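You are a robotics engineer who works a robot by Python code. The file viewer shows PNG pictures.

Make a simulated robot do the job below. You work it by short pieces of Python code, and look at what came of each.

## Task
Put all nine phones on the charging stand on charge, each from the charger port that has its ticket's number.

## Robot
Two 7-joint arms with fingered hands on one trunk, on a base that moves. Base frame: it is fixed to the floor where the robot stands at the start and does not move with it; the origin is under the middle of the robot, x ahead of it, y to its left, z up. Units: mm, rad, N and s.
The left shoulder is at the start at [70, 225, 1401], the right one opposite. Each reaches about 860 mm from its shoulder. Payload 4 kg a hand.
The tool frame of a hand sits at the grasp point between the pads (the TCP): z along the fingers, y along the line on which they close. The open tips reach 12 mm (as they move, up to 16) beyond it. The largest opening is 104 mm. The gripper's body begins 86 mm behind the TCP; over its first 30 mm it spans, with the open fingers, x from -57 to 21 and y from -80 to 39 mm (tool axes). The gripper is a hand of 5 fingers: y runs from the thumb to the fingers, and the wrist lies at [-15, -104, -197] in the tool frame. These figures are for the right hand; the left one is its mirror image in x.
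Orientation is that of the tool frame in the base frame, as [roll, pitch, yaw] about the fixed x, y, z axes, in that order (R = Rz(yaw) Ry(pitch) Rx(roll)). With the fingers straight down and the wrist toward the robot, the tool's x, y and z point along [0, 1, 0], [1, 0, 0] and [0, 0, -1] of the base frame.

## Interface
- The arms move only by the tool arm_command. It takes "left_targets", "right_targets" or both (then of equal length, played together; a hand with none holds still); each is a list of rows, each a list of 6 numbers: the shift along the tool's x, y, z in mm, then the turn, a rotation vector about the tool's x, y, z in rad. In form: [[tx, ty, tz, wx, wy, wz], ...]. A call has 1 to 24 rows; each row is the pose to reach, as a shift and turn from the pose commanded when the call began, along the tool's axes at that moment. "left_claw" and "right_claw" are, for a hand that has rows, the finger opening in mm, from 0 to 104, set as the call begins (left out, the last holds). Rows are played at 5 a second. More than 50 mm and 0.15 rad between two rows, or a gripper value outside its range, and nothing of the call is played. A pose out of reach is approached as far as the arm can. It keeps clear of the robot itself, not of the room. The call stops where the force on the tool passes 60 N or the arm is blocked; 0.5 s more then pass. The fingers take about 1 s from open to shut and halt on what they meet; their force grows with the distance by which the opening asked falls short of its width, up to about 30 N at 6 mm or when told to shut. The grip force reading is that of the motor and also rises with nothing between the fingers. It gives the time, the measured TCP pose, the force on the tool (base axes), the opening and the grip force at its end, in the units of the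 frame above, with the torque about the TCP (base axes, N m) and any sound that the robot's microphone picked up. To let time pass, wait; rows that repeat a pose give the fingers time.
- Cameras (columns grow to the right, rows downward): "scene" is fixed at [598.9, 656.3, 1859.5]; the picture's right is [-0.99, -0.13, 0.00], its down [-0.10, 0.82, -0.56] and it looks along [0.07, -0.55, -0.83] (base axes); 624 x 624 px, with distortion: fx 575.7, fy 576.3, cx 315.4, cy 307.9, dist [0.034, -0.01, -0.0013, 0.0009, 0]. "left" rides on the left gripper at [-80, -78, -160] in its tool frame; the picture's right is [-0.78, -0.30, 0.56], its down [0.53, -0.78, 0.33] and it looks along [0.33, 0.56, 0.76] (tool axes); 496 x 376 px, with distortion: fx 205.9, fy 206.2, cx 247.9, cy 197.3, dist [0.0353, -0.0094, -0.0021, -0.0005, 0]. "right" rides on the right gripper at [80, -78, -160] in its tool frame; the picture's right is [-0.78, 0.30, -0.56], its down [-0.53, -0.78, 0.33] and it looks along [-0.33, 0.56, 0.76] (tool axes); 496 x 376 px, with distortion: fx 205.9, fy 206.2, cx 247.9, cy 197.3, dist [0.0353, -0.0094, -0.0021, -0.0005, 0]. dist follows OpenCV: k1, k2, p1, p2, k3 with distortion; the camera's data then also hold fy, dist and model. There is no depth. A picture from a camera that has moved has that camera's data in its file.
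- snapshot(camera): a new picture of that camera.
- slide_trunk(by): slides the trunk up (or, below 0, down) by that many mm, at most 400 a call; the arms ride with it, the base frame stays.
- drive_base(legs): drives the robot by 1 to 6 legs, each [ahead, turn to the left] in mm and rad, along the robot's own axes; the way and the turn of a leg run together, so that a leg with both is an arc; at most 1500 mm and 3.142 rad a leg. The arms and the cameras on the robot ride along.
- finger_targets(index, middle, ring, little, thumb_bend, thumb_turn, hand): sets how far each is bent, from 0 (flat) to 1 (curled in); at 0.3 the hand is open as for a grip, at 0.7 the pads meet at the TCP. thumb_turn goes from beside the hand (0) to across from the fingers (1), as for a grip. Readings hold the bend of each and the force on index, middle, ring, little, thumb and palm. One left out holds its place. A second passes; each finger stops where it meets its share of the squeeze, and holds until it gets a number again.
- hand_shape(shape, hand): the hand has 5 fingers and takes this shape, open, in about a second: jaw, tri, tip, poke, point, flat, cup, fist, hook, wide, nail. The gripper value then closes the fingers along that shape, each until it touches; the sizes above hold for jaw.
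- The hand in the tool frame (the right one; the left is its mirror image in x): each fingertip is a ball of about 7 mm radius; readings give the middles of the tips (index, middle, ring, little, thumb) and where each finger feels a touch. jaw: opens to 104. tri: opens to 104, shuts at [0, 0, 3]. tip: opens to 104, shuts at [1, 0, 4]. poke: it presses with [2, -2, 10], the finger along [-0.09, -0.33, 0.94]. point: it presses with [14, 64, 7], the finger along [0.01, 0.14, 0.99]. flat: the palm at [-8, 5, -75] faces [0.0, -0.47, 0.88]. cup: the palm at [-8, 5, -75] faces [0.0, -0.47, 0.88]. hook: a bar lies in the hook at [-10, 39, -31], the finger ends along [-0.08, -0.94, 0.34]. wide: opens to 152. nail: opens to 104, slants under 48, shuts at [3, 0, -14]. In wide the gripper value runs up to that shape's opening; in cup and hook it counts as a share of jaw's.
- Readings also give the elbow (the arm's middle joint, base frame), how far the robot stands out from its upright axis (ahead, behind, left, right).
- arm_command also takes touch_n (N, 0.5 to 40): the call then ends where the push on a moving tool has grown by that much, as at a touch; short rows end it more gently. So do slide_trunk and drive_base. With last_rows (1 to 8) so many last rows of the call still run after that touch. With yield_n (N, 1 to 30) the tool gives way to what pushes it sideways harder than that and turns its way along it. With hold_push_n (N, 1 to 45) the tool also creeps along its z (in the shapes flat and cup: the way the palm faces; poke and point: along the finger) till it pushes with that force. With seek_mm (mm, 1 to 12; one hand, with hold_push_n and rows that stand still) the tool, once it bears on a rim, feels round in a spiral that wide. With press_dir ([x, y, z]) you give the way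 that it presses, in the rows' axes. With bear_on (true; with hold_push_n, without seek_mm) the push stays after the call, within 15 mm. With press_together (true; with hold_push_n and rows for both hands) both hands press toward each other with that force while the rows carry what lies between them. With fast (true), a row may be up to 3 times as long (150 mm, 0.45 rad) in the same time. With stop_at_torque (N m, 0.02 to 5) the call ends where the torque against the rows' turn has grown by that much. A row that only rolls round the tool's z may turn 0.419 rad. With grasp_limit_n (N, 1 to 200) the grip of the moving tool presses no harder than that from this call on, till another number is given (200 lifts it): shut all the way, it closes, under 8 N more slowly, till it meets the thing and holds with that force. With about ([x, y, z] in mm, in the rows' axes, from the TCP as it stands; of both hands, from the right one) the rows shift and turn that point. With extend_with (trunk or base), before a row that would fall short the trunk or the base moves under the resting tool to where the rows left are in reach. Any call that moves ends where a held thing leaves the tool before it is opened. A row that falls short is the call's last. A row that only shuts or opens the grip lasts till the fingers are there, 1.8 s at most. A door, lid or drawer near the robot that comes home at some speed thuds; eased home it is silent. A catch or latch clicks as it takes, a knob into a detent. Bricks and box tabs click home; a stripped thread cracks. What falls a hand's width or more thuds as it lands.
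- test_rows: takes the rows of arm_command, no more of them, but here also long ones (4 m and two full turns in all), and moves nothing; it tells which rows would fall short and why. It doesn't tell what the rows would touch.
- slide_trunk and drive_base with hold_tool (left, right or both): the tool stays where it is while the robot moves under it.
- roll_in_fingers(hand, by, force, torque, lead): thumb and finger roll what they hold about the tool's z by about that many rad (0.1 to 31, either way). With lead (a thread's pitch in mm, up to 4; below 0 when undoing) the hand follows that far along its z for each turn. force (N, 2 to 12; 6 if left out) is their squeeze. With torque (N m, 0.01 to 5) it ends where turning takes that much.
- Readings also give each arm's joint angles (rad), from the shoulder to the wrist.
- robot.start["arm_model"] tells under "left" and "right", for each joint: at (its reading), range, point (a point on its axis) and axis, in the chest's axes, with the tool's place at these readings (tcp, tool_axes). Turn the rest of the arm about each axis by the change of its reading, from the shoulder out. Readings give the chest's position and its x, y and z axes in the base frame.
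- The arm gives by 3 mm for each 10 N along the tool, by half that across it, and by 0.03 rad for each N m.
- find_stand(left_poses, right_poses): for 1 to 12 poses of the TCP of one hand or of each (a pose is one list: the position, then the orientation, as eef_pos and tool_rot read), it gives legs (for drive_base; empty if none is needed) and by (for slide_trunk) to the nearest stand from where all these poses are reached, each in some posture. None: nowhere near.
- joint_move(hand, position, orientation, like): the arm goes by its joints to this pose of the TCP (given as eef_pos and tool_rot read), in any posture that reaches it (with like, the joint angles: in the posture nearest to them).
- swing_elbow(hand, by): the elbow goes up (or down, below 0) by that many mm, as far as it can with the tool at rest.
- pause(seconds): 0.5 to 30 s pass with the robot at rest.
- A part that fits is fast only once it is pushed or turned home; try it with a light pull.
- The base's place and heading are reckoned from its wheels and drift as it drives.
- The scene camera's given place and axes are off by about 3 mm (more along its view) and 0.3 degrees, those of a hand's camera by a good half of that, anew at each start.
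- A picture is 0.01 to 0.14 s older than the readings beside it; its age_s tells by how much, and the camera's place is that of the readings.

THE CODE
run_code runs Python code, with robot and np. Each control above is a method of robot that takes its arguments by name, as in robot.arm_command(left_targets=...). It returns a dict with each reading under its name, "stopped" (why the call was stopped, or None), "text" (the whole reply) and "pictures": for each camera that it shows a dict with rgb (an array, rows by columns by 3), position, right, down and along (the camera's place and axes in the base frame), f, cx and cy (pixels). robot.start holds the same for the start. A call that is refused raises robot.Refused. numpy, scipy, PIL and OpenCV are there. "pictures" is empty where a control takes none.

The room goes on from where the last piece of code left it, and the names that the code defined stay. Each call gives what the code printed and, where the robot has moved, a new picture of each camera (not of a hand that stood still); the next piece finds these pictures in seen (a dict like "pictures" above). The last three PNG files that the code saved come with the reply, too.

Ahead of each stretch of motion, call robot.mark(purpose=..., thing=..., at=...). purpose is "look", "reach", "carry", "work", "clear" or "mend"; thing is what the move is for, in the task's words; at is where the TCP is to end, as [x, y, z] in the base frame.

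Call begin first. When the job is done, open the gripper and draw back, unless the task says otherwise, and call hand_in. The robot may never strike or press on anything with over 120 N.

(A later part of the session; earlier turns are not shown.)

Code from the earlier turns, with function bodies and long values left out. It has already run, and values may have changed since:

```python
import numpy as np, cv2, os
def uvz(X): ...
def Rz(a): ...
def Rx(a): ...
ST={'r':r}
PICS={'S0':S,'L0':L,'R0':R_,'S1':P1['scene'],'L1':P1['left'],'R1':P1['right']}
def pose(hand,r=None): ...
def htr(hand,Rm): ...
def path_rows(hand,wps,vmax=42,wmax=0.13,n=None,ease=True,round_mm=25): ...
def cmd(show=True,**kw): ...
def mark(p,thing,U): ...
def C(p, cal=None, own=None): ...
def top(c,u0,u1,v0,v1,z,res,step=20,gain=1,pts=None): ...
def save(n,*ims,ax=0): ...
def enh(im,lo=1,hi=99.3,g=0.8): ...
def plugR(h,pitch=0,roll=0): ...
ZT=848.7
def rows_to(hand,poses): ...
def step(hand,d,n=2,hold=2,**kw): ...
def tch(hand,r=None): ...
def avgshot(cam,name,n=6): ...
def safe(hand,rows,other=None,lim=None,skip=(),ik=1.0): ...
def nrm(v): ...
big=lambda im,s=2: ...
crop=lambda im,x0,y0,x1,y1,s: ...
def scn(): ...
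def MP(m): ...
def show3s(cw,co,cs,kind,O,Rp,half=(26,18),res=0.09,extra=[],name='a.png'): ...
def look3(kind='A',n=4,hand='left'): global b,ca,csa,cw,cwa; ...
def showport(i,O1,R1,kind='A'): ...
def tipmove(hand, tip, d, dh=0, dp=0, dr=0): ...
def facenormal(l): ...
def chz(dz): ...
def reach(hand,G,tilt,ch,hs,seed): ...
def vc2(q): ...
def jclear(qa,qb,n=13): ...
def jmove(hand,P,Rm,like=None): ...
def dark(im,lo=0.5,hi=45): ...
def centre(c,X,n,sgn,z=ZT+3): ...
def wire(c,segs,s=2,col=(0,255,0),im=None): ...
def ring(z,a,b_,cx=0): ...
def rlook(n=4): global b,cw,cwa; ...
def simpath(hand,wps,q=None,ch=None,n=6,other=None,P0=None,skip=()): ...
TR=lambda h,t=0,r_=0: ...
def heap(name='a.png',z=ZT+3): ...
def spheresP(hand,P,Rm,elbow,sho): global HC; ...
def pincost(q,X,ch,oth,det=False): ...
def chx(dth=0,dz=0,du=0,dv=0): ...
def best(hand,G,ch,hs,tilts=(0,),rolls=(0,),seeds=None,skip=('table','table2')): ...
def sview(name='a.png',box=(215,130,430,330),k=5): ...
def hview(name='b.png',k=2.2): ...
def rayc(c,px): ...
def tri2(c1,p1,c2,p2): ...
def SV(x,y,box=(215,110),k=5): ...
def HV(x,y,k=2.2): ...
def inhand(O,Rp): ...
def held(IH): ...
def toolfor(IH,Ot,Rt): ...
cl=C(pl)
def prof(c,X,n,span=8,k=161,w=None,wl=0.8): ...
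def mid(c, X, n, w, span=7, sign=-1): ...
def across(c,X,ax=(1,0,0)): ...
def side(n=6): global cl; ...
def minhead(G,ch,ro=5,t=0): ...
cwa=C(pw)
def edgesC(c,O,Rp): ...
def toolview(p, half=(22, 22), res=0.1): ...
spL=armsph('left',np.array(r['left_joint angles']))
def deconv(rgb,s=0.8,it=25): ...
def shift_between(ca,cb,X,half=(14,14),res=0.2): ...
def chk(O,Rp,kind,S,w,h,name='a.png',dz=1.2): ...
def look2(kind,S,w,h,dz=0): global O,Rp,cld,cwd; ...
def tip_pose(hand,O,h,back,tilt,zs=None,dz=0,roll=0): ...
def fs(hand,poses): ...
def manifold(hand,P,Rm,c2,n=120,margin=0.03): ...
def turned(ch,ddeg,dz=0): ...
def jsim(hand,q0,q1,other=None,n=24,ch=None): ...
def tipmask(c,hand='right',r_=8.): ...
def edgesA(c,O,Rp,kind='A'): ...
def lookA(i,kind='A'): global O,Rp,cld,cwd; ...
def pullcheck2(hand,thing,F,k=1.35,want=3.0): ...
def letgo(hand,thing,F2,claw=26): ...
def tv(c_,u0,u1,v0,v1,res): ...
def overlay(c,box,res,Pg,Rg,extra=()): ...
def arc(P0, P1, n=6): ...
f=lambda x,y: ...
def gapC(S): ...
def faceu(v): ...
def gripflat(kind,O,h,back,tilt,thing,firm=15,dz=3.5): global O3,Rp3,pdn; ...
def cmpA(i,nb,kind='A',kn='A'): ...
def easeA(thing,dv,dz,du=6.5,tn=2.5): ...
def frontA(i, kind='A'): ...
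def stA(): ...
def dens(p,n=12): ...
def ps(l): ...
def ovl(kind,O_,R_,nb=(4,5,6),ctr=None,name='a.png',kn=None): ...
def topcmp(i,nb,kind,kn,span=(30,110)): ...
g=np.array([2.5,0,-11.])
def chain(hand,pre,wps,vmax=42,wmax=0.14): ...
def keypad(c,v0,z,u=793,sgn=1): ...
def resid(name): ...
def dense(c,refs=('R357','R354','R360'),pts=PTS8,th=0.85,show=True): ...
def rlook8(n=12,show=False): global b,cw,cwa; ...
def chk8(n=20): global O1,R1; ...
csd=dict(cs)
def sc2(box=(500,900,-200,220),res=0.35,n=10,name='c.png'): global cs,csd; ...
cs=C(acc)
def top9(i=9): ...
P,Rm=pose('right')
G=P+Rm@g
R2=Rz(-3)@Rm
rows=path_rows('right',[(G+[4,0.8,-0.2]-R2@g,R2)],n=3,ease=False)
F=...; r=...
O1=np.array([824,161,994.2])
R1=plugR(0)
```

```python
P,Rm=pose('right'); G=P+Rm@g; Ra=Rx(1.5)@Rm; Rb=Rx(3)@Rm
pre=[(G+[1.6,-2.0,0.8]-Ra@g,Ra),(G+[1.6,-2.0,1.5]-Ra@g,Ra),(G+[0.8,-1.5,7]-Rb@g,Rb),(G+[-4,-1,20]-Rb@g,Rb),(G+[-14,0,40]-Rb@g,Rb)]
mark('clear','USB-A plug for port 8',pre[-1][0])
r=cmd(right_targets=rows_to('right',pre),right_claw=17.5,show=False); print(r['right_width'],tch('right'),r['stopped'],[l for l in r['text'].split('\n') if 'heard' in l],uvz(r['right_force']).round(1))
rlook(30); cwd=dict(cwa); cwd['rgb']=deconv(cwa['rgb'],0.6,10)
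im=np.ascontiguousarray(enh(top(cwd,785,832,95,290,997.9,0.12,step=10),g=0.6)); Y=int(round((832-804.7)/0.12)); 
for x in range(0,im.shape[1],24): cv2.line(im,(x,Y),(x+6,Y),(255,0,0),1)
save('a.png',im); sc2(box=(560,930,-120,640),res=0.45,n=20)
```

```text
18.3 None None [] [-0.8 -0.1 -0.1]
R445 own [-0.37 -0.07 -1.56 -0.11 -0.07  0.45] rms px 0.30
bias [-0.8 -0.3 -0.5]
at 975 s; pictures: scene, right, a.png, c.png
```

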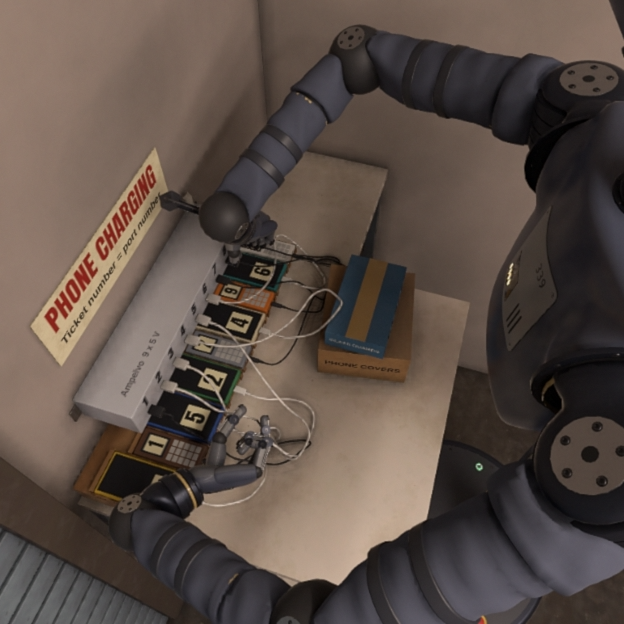

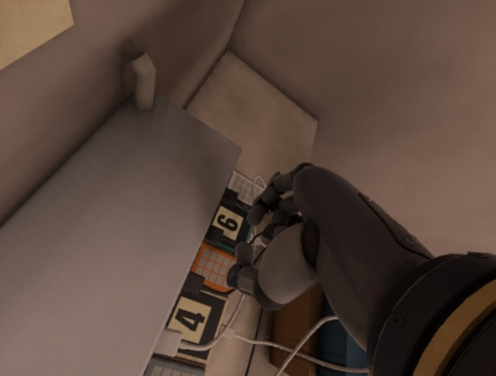

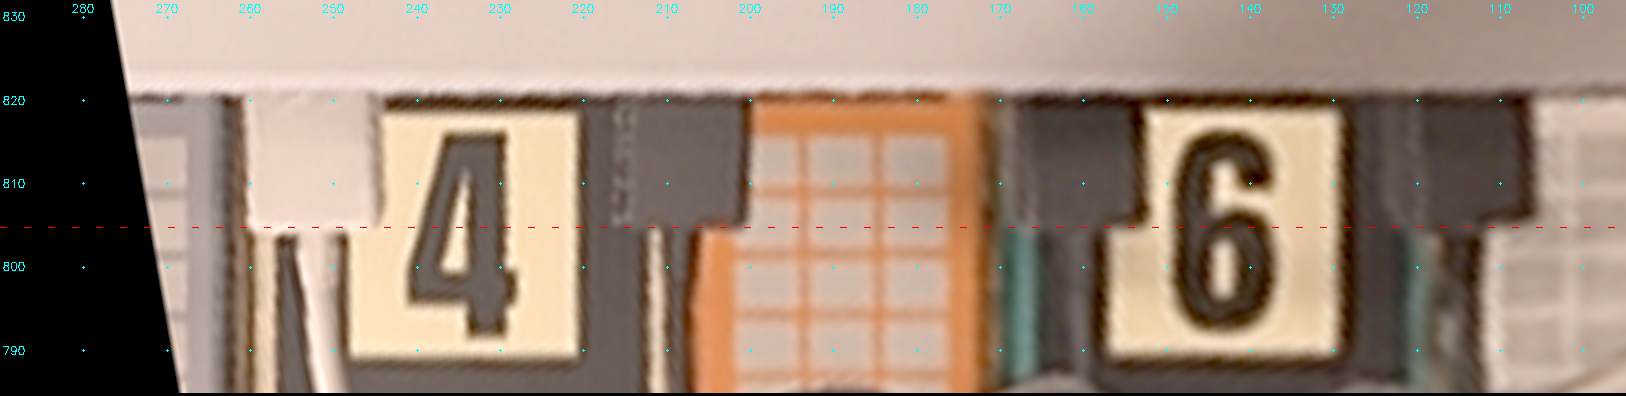

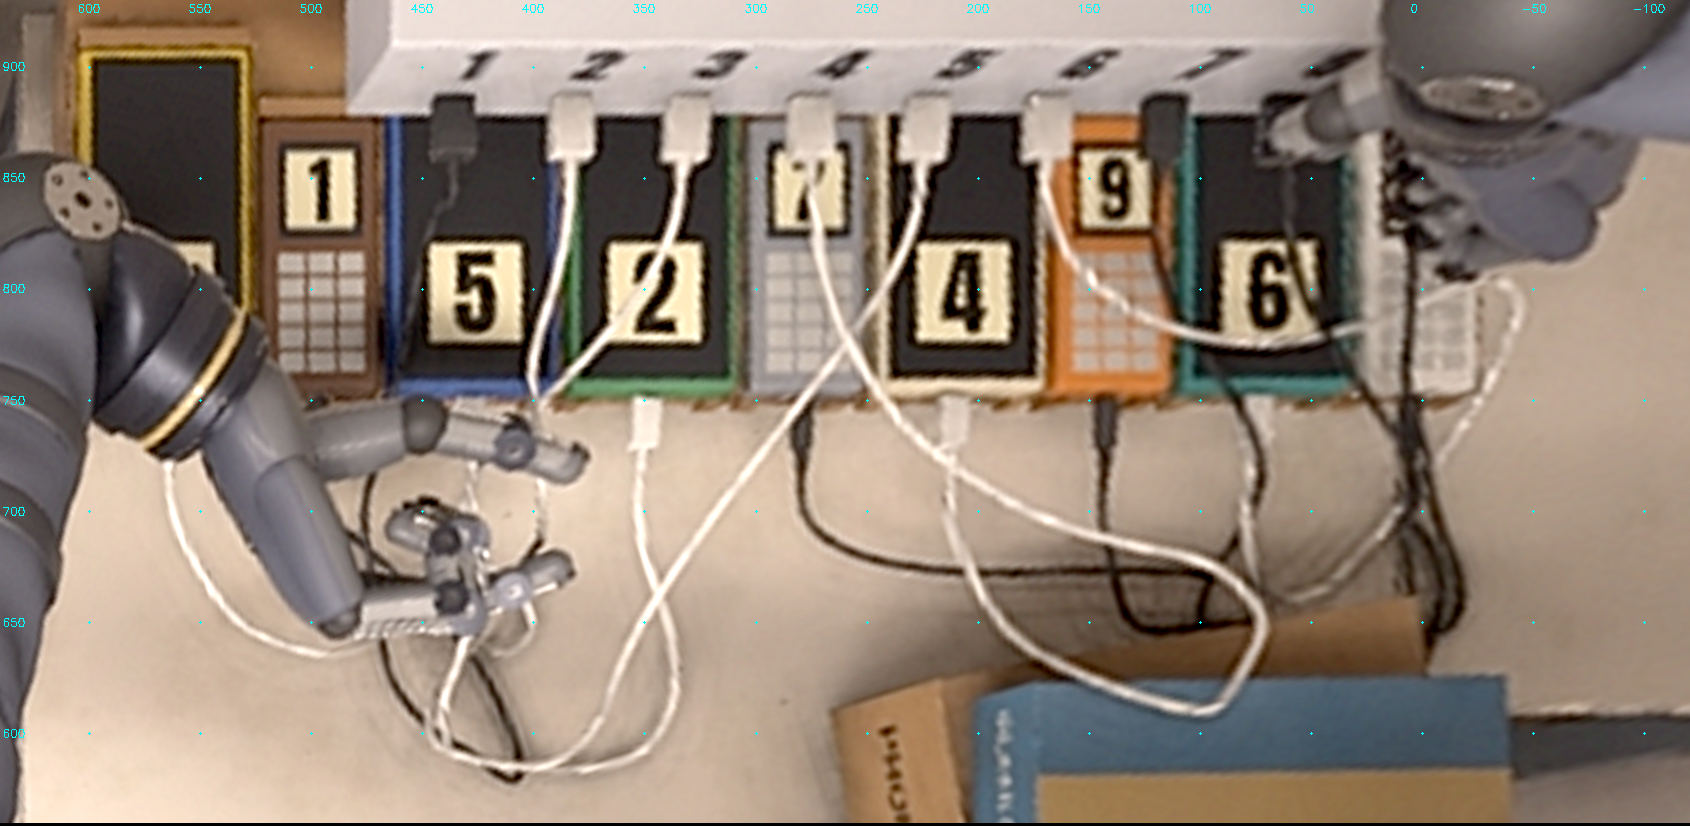

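```python
side(20); save('a.png',cv2.resize(enh(deconv(cl['rgb'],0.6,6),g=0.75),None,fx=3,fy=3,interpolation=cv2.INTER_CUBIC))
save('b.png',cv2.resize(enh(csd['rgb'][360:530,130:340],g=0.75),None,fx=7,fy=7,interpolation=cv2.INTER_CUBIC))
print(pose('left')[0].round(1),htr('left',pose('left')[1]).round(1),ST['r']['left_joint angles'],ST['r']['left_width'],tch('left'))
print(np.round(spL[np.argsort(spL[:,2]-spL[:,3])[:14]]))
print(robot.start['left_eef_pos'],robot.start['right_eef_pos'],uvz(robot.start['left_eef_pos']),uvz(robot.start['right_eef_pos']))
```

```text
[ 661.2  450.  1006.8] [ 93.5 -96.6 -28.8] [0.794, 0.466, -1.201, 0.89, 2.292, -1.731, 2.178] 22.5 None
[[773. 613. 957.  25.]
 [773. 613. 957.  11.]
 [769. 614. 965.  11.]
 [765. 615. 972.  11.]
 [645. 514. 982.  20.]
 [626. 481. 978.  12.]
 [630. 488. 978.  12.]
 [634. 496. 978.  12.]
 [639. 503. 979.  12.]
 [643. 511. 979.  12.]
 [654. 523. 988.  20.]
 [761. 616. 979.  11.]
 [626. 481. 978.   9.]
 [630. 477. 982.   9.]]
[486.0, 170.3, 1285.2] [531.6, -299.8, 1221.7] [ 445.53  258.27 1285.2 ] [ 578.33 -194.98 1221.7 ]
at 975 s; pictures: a.png, b.png
```

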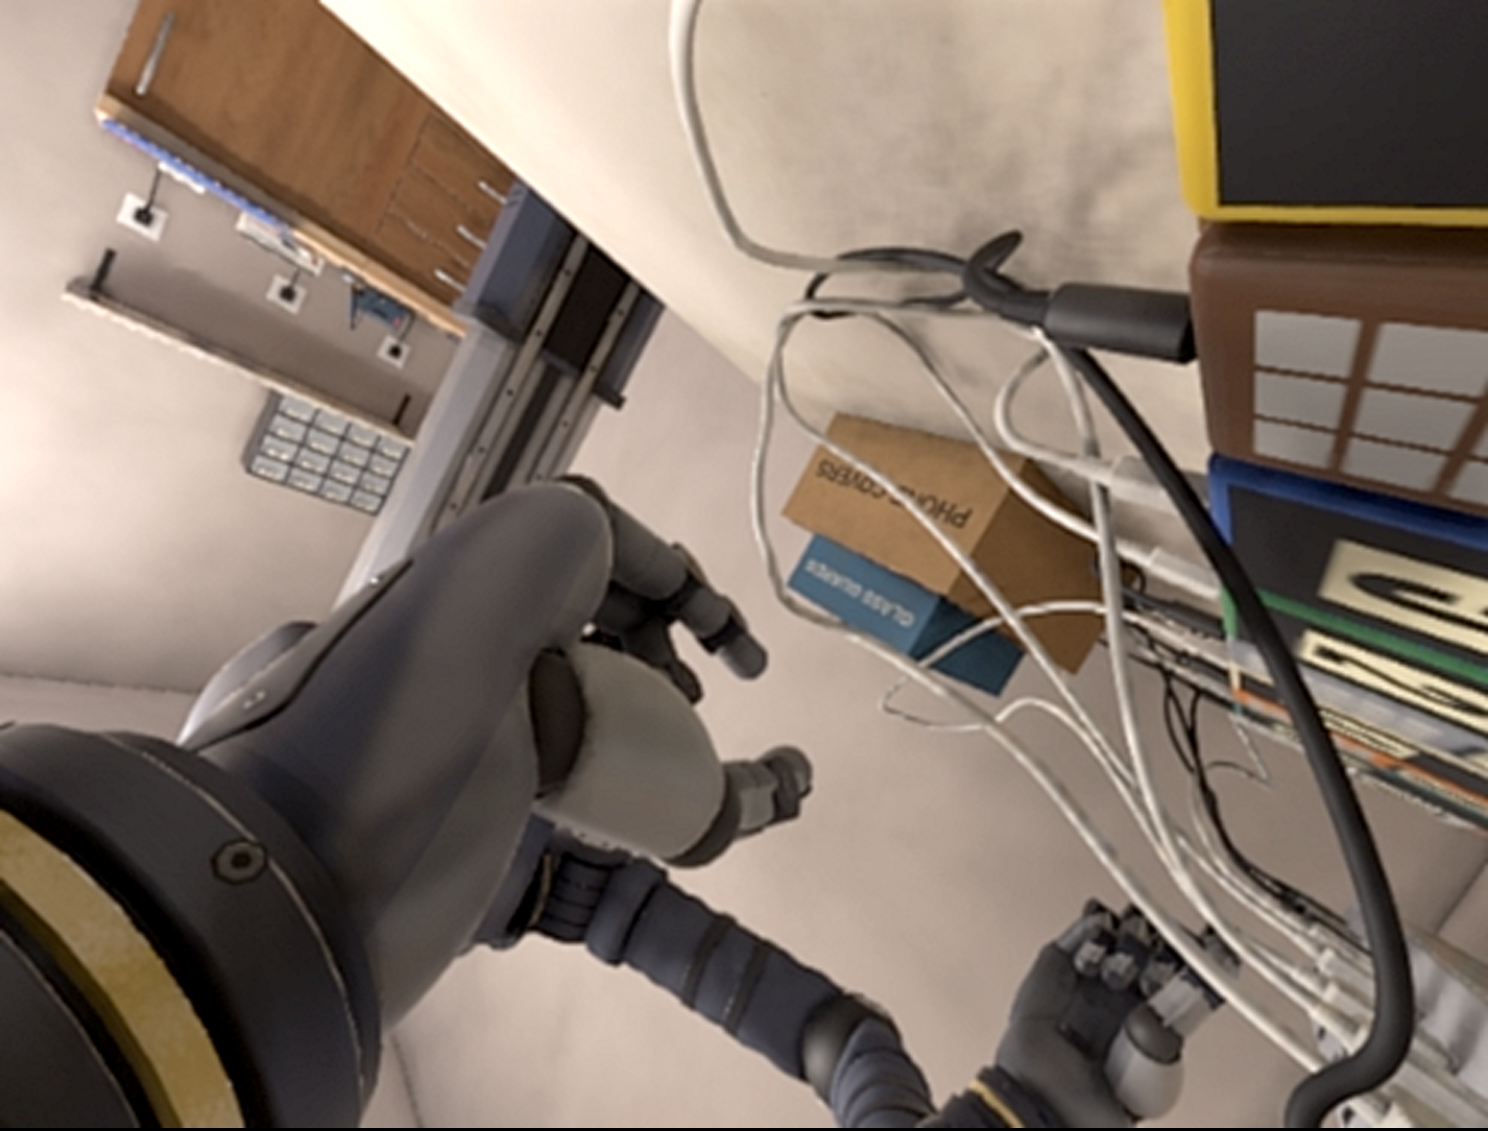

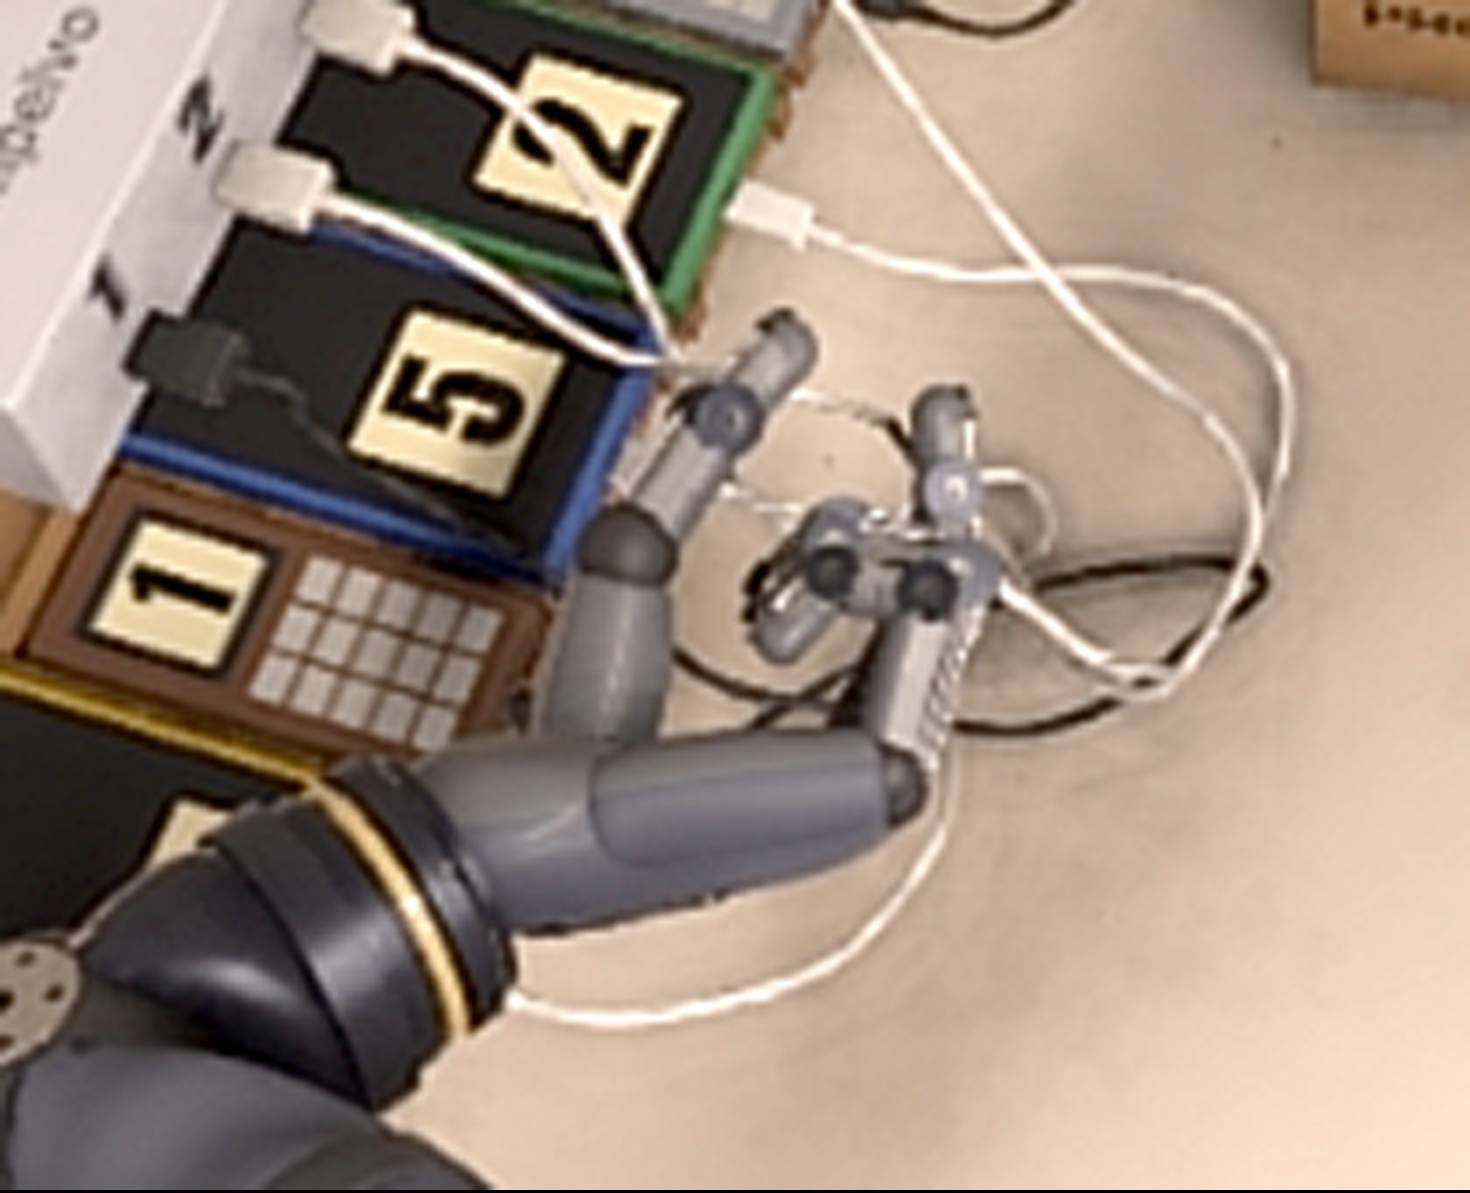

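```python
Pl,Rl=pose('left'); Pr,Rr=pose('right')
n=12
rowsL=path_rows('left',[(Pl+[-15,0,70],Rl),(Pl+[-90,10,140],Rl),(np.array([450,480,1180.]),Rl)],n=n)
rowsR=path_rows('right',[(Pr+[-25,-20,55],TR(-2,8,2)),((725,20,1110),TR(-2,9,0)),((680,-110,1130),TR(-2,9,0))],n=n)
safe('left',rowsL,skip=('cordsD',)); safe('right',rowsR,spL,skip=('cordsD',))
print(robot.test_rows(left_targets=rowsL,right_targets=rowsR)['text'])
print(max(np.linalg.norm(np.diff(np.array([[0]*6]+rowsL)[:,:3],axis=0),axis=1)),max(np.linalg.norm(np.diff(np.array([[0]*6]+rowsR)[:,:3],axis=0),axis=1)))
```

```text
left 12 rows; q [ 0.57  1.27 -1.08  2.14  2.49 -1.36  2.46] {'stand': (33.4, 0), 'cordsA': (34.8, 0), 'cordsB': (30.2, 0), 'ikerr': (-0.2, 11)}
right 12 rows; q [ 1.69  1.49 -1.97  2.17 -2.24  1.75 -0.64] {'charger': (36.2, 0), 'ikerr': (-0.2, 11)}
every row is in reach
left fingertips at the last pose, as now bent (base frame): [[515.0, 386.0, 1172.0], [540.0, 434.0, 1185.0], [536.0, 445.0, 1200.0], [534.0, 453.0, 1210.0], [549.0, 382.0, 1191.0]]
right fingertips at the last pose, as now bent (base frame): [[644.0, -250.0, 1143.0], [632.0, -228.0, 1176.0], [616.0, -220.0, 1183.0], [603.0, -217.0, 1186.0], [652.0, -218.0, 1144.0]]
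28.35132259566512 31.182334134738916
at 975 s; pictures: scene
```

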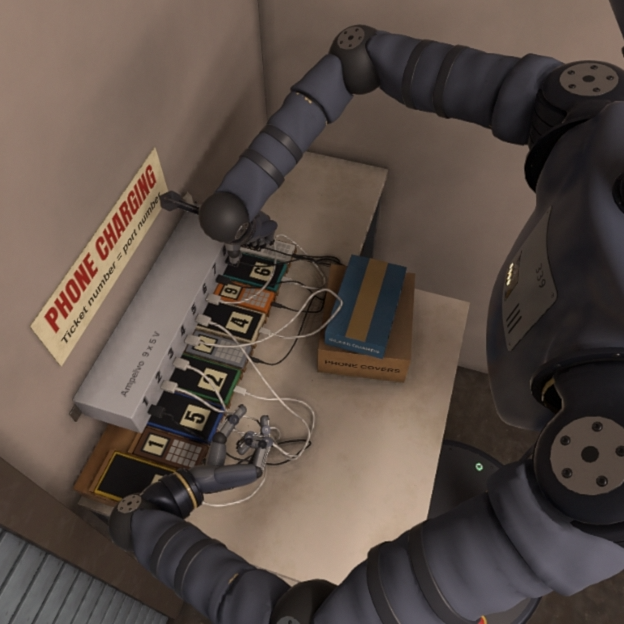

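```python
mark('clear','phones on charge',np.array([680,-110,1130.]))
r=cmd(left_targets=rowsL,right_targets=rowsR,left_claw=70.,right_claw=70.); print([l for l in r['text'].split('\n') if 'heard' in l])
sc2(box=(500,930,-120,640),res=0.45,n=40)
rlook(30); im=deconv(cwa['rgb'],0.6,8)[230:376,130:400].astype(float); im=np.clip((im/130)**0.6*255,0,255).astype(np.uint8)
save('a.png',cv2.resize(im,None,fx=6,fy=6,interpolation=cv2.INTER_CUBIC))
pl=avgshot('left','Lf',20); clf=C(pl); save('b.png',cv2.resize(enh(deconv(clf['rgb'],0.6,6),g=0.75),None,fx=3,fy=3,interpolation=cv2.INTER_CUBIC))
```

```text
t 978.1 stopped None
  left P [ 449.6  481.1 1180.9] h/t/r [ 93.6 -96.7 -28.7] F [ 1.  -0.  -0.5] w 74.1 g 0.0 tips [-0.2, 42.5, 4.4] [0.1, -42.6, 2.5] ff [0.0, 0.0, 0.1, 0.0, 0.0, 0.1] elb [ 298.  869. 1307.] q [ 0.55  1.27 -1.06  2.15  2.48 -1.36  2.46]
  right P [ 679.9 -108.6 1129.1] h/t/r [-1.9  9.1 -0. ] F [ 0.4 -0.4  0. ] w 70.6 g 0.0 tips [0.2, 41.4, 3.5] [-0.2, -42.4, 2.2] ff [0.0, 0.1, 0.0, 0.0, 0.0, 0.0] elb [ 420. -213. 1398.] q [ 1.71  1.48 -1.99  2.17 -2.24  1.75 -0.64]
  >> left joints allow a turn about the tool's z of: [1.222, -0.873] | right joints allow a turn about the tool's z of: [4.189, -1.745]
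[]
bias [ 1.1  0.5 -0.2]
at 978 s; pictures: scene, right, left, c.png, a.png, b.png
```

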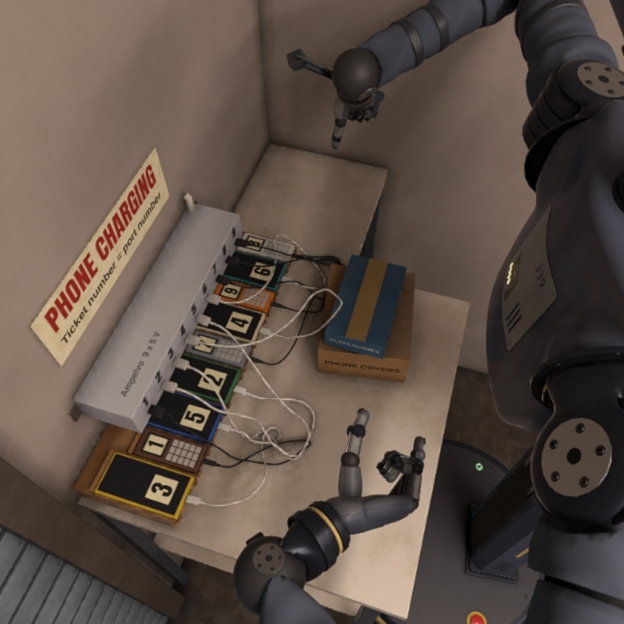

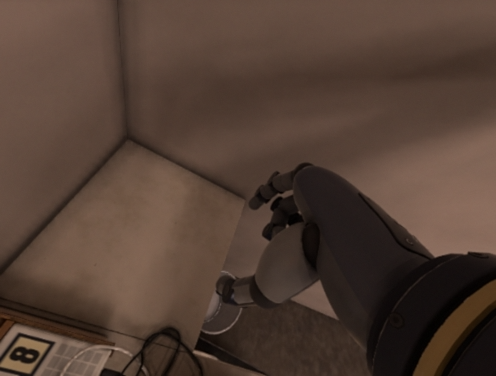

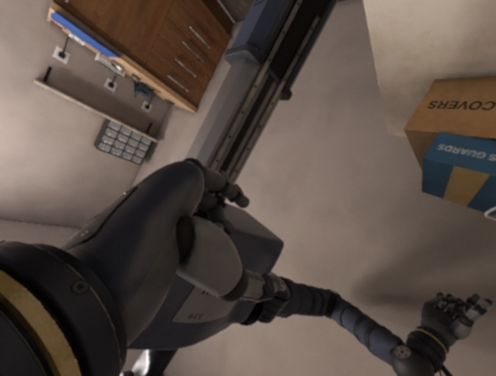

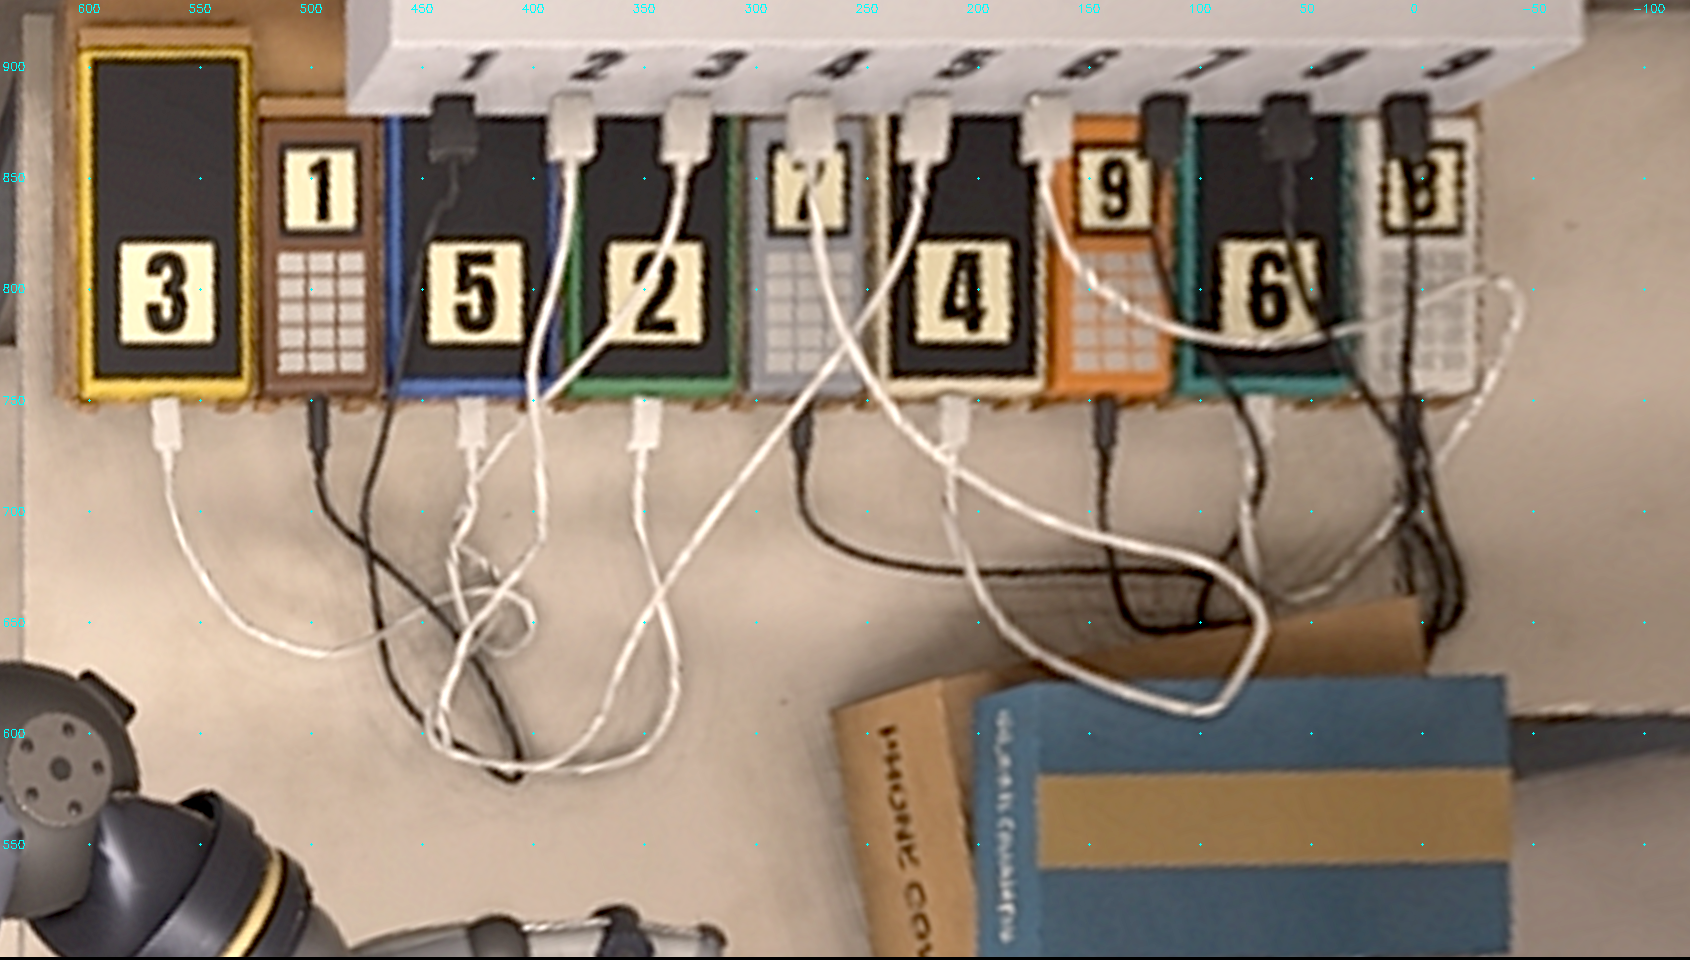

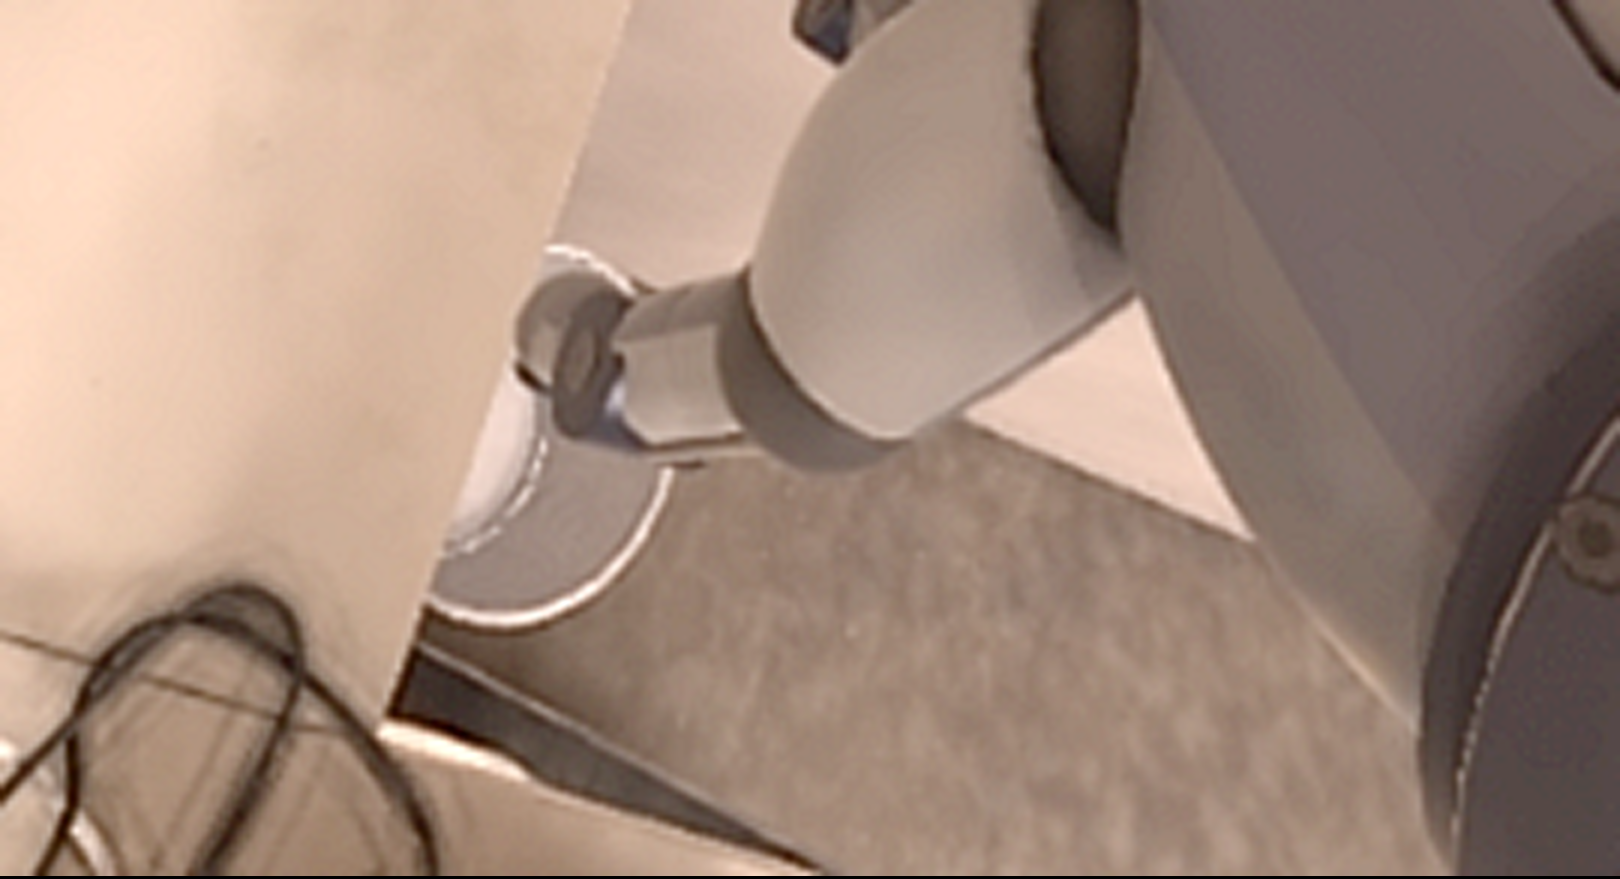

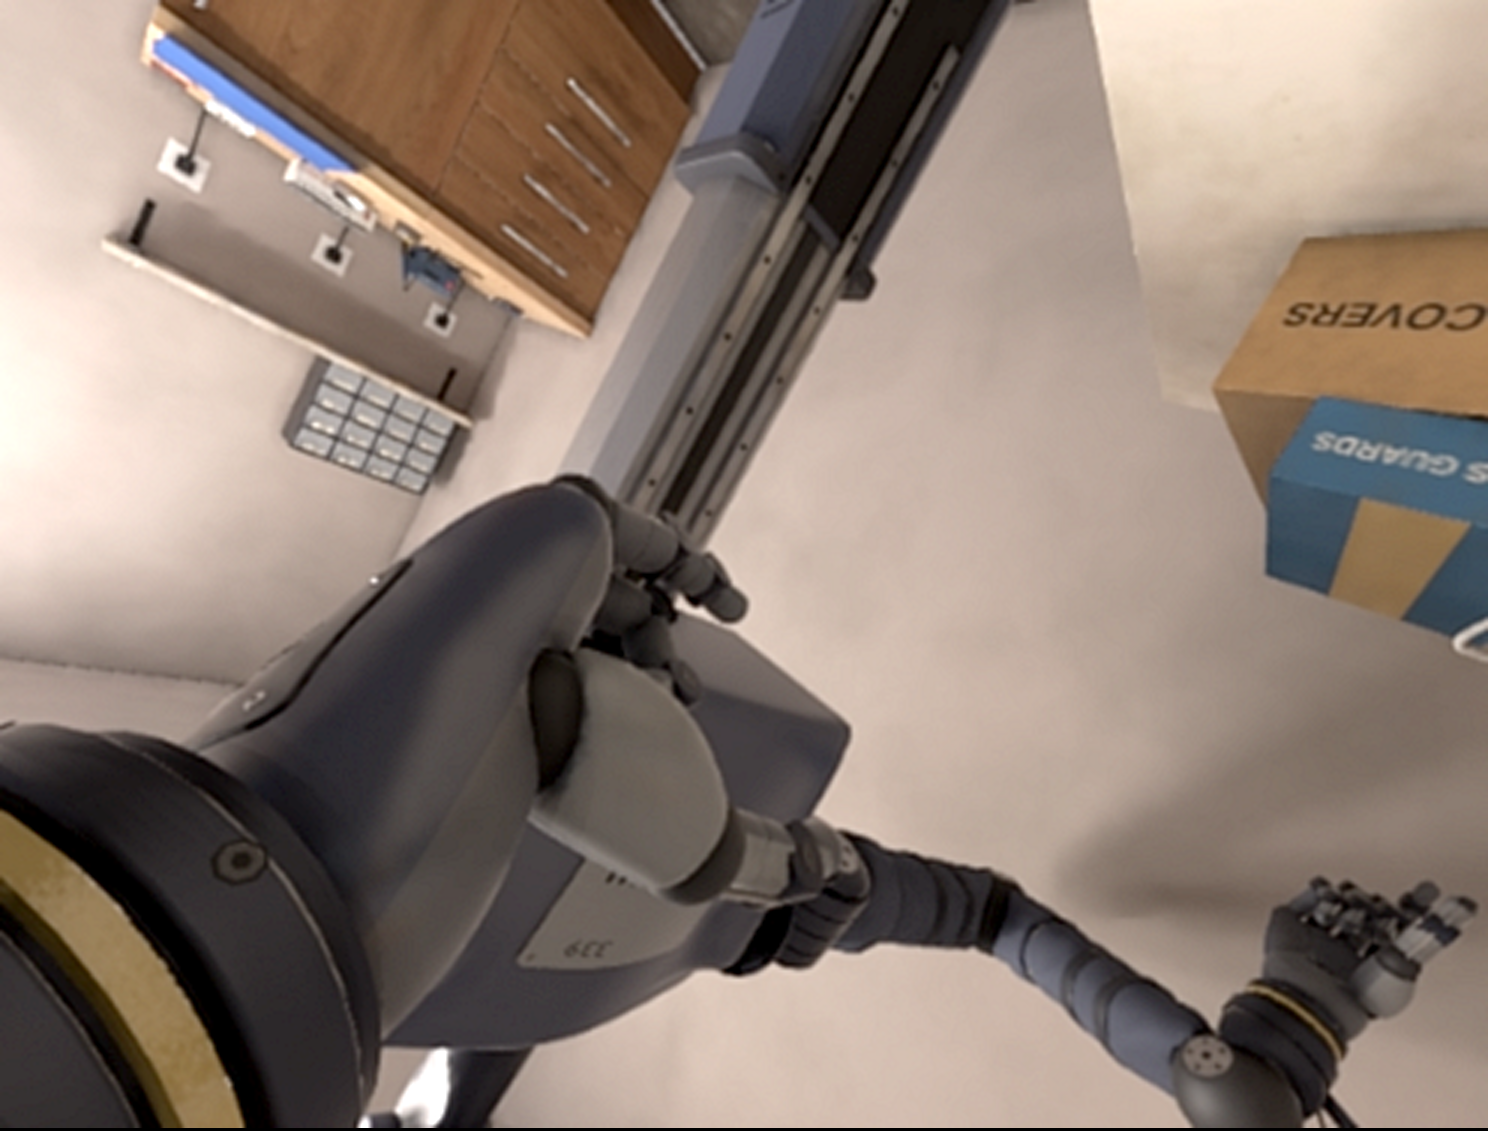

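```python
Sn=sorted([k for k in PICS if k[0]=='S' and k[1:].isdigit()],key=lambda k:int(k[1:])); print(Sn)
sel=[k for k in Sn if 40<=int(k[1:])<=300]; sel=sel[::max(1,len(sel)//20)][:20]; ims=[]
for nm in sel:
    c=C(PICS[nm]); im=np.ascontiguousarray(enh(top(c,540,920,60,620,ZT+3,1.35,step=500),g=0.75)); cv2.putText(im,nm,(150,22),0,0.7,(255,0,0),2); ims.append(im)
while len(ims)%4: ims.append(ims[0]*0)
save('a.png',*[np.concatenate(ims[i:i+4],1) for i in range(0,len(ims),4)])
c0=C(PICS['S0']); save('b.png',np.concatenate([cv2.resize(c0['rgb'][120:624,40:520],None,fx=1.7,fy=1.7),cv2.resize(cs['rgb'][120:624,40:520],None,fx=1.7,fy=1.7)],1))
```

```text
['S0', 'S1', 'S2', 'S3', 'S4', 'S5', 'S6', 'S7', 'S8', 'S43', 'S46', 'S49', 'S58', 'S60', 'S79', 'S83', 'S84', 'S88', 'S101', 'S105', 'S109', 'S112', 'S114', 'S116', 'S118', 'S119', 'S122', 'S124', 'S126', 'S128', 'S130', 'S131', 'S137', 'S157', 'S163', 'S164', 'S167', 'S170', 'S172', 'S174', 'S176', 'S178', 'S180', 'S181', 'S183', 'S185', 'S187', 'S189', 'S191', 'S193', 'S197', 'S203', 'S206', 'S212', 'S213', 'S215', 'S217', 'S219', 'S221', 'S223', 'S225', 'S227', 'S229', 'S235', 'S242', 'S244', 'S246', 'S248', 'S250', 'S252', 'S254', 'S256', 'S261', 'S263', 'S272', 'S274', 'S283', 'S291', 'S295', 'S298', 'S305', 'S307', 'S309', 'S315', 'S318', 'S325', 'S330', 'S333', 'S335', 'S337', 'S339', 'S341', 'S344', 'S348', 'S351', 'S355', 'S363', 'S367', 'S379', 'S381', 'S383', 'S386', 'S388', 'S391', 'S394', 'S408', 'S412', 'S420']
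at 978 s; pictures: a.png, b.png
```

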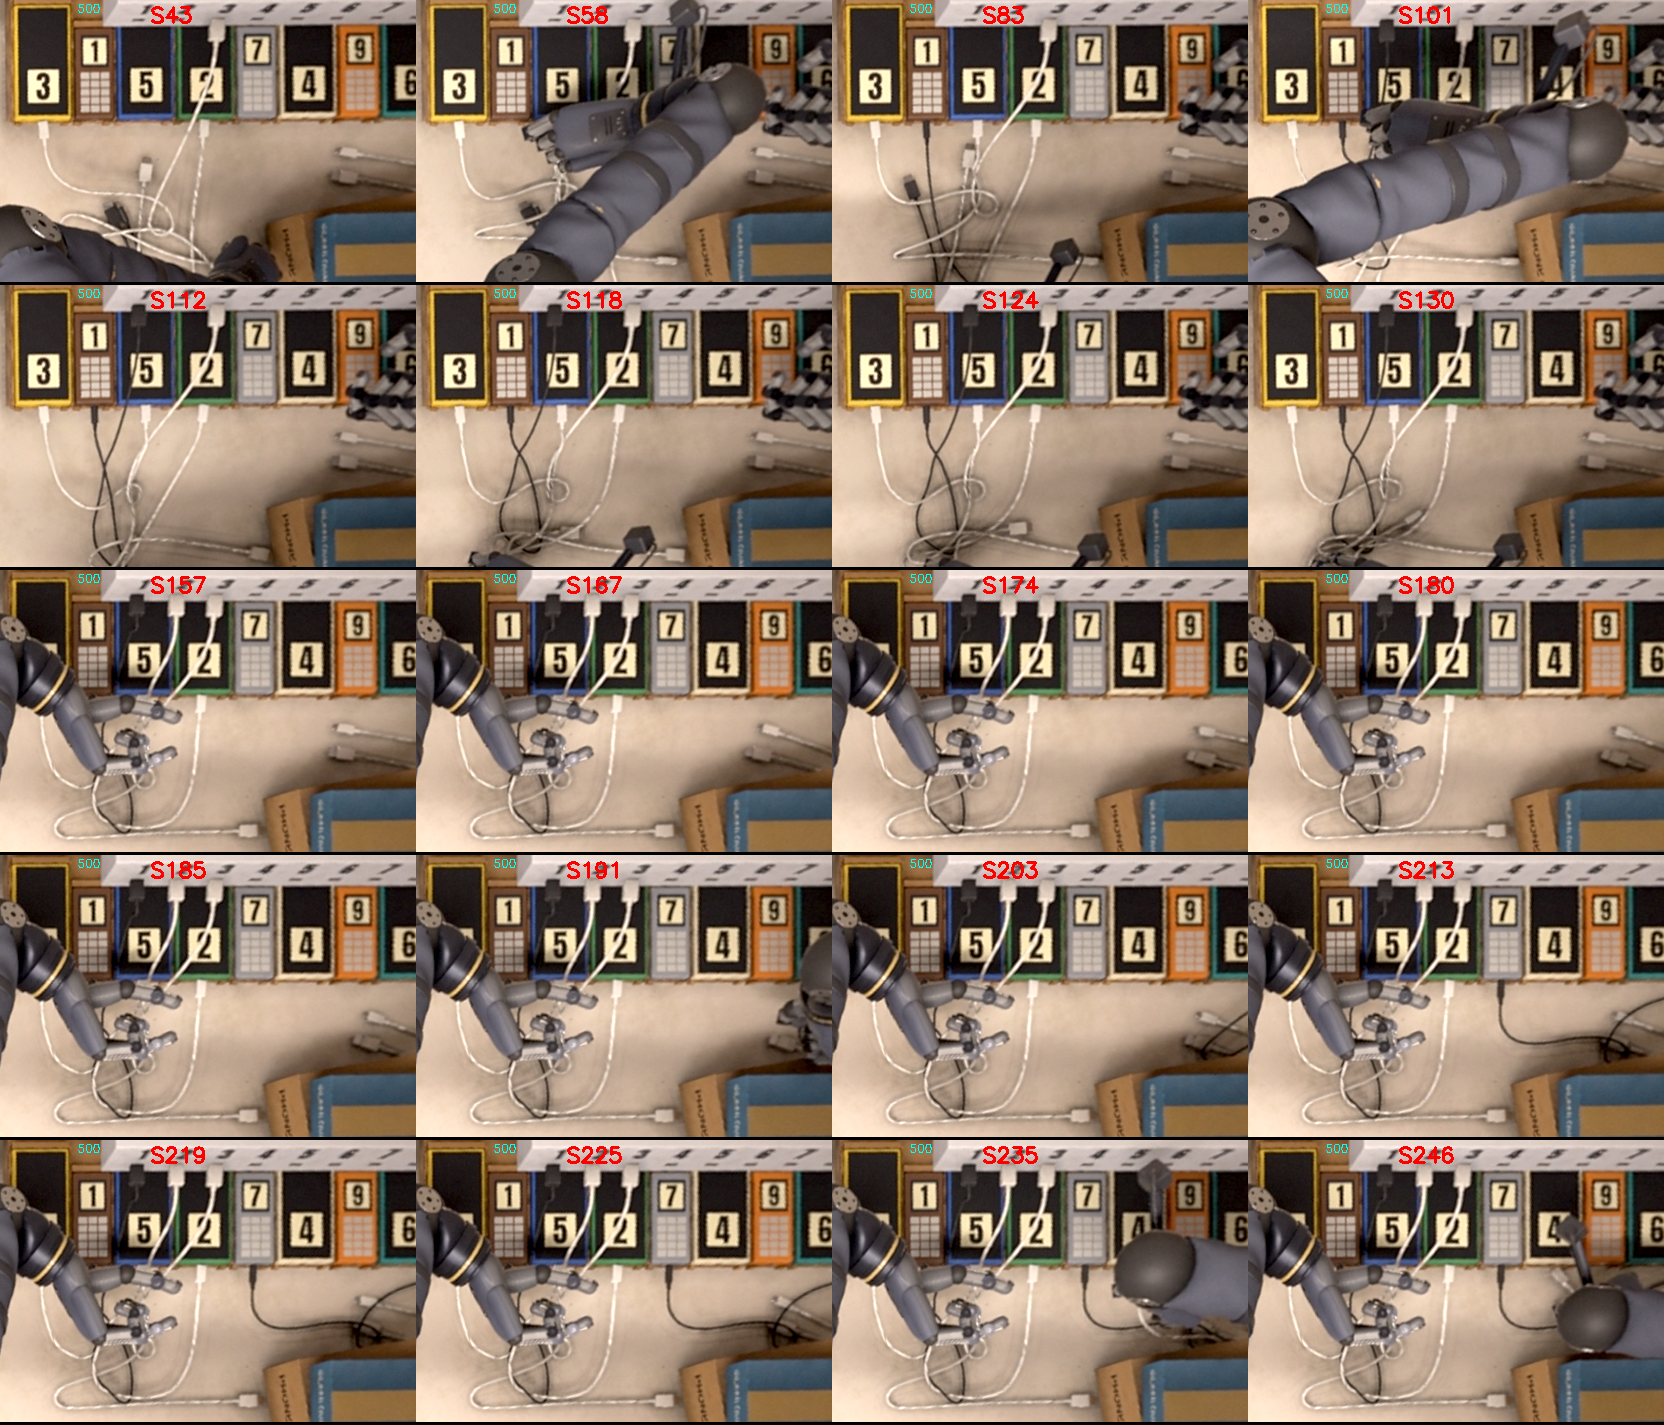

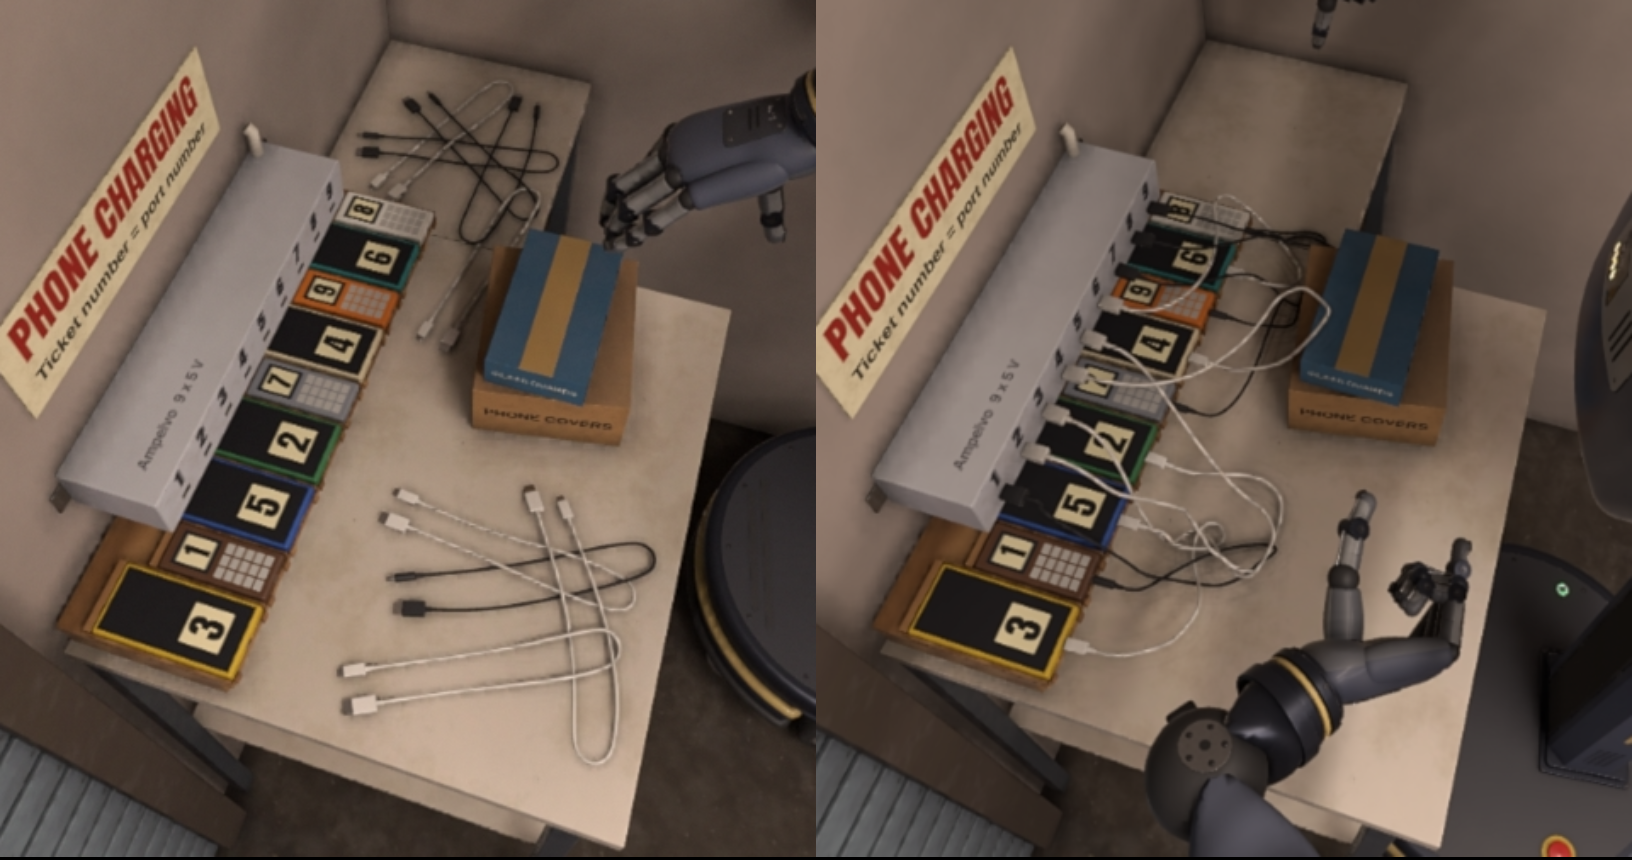

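```python
from PIL import Image
r = robot.snapshot(camera="scene")
p = r["pictures"]["scene"]["rgb"]
im = Image.fromarray(np.asarray(p).astype(np.uint8))
im.resize((1248,1248), Image.LANCZOS).save("final_check.png")
print(r["text"][:1500])
```

```text
taken
at 978 s; pictures: final_check.png
```

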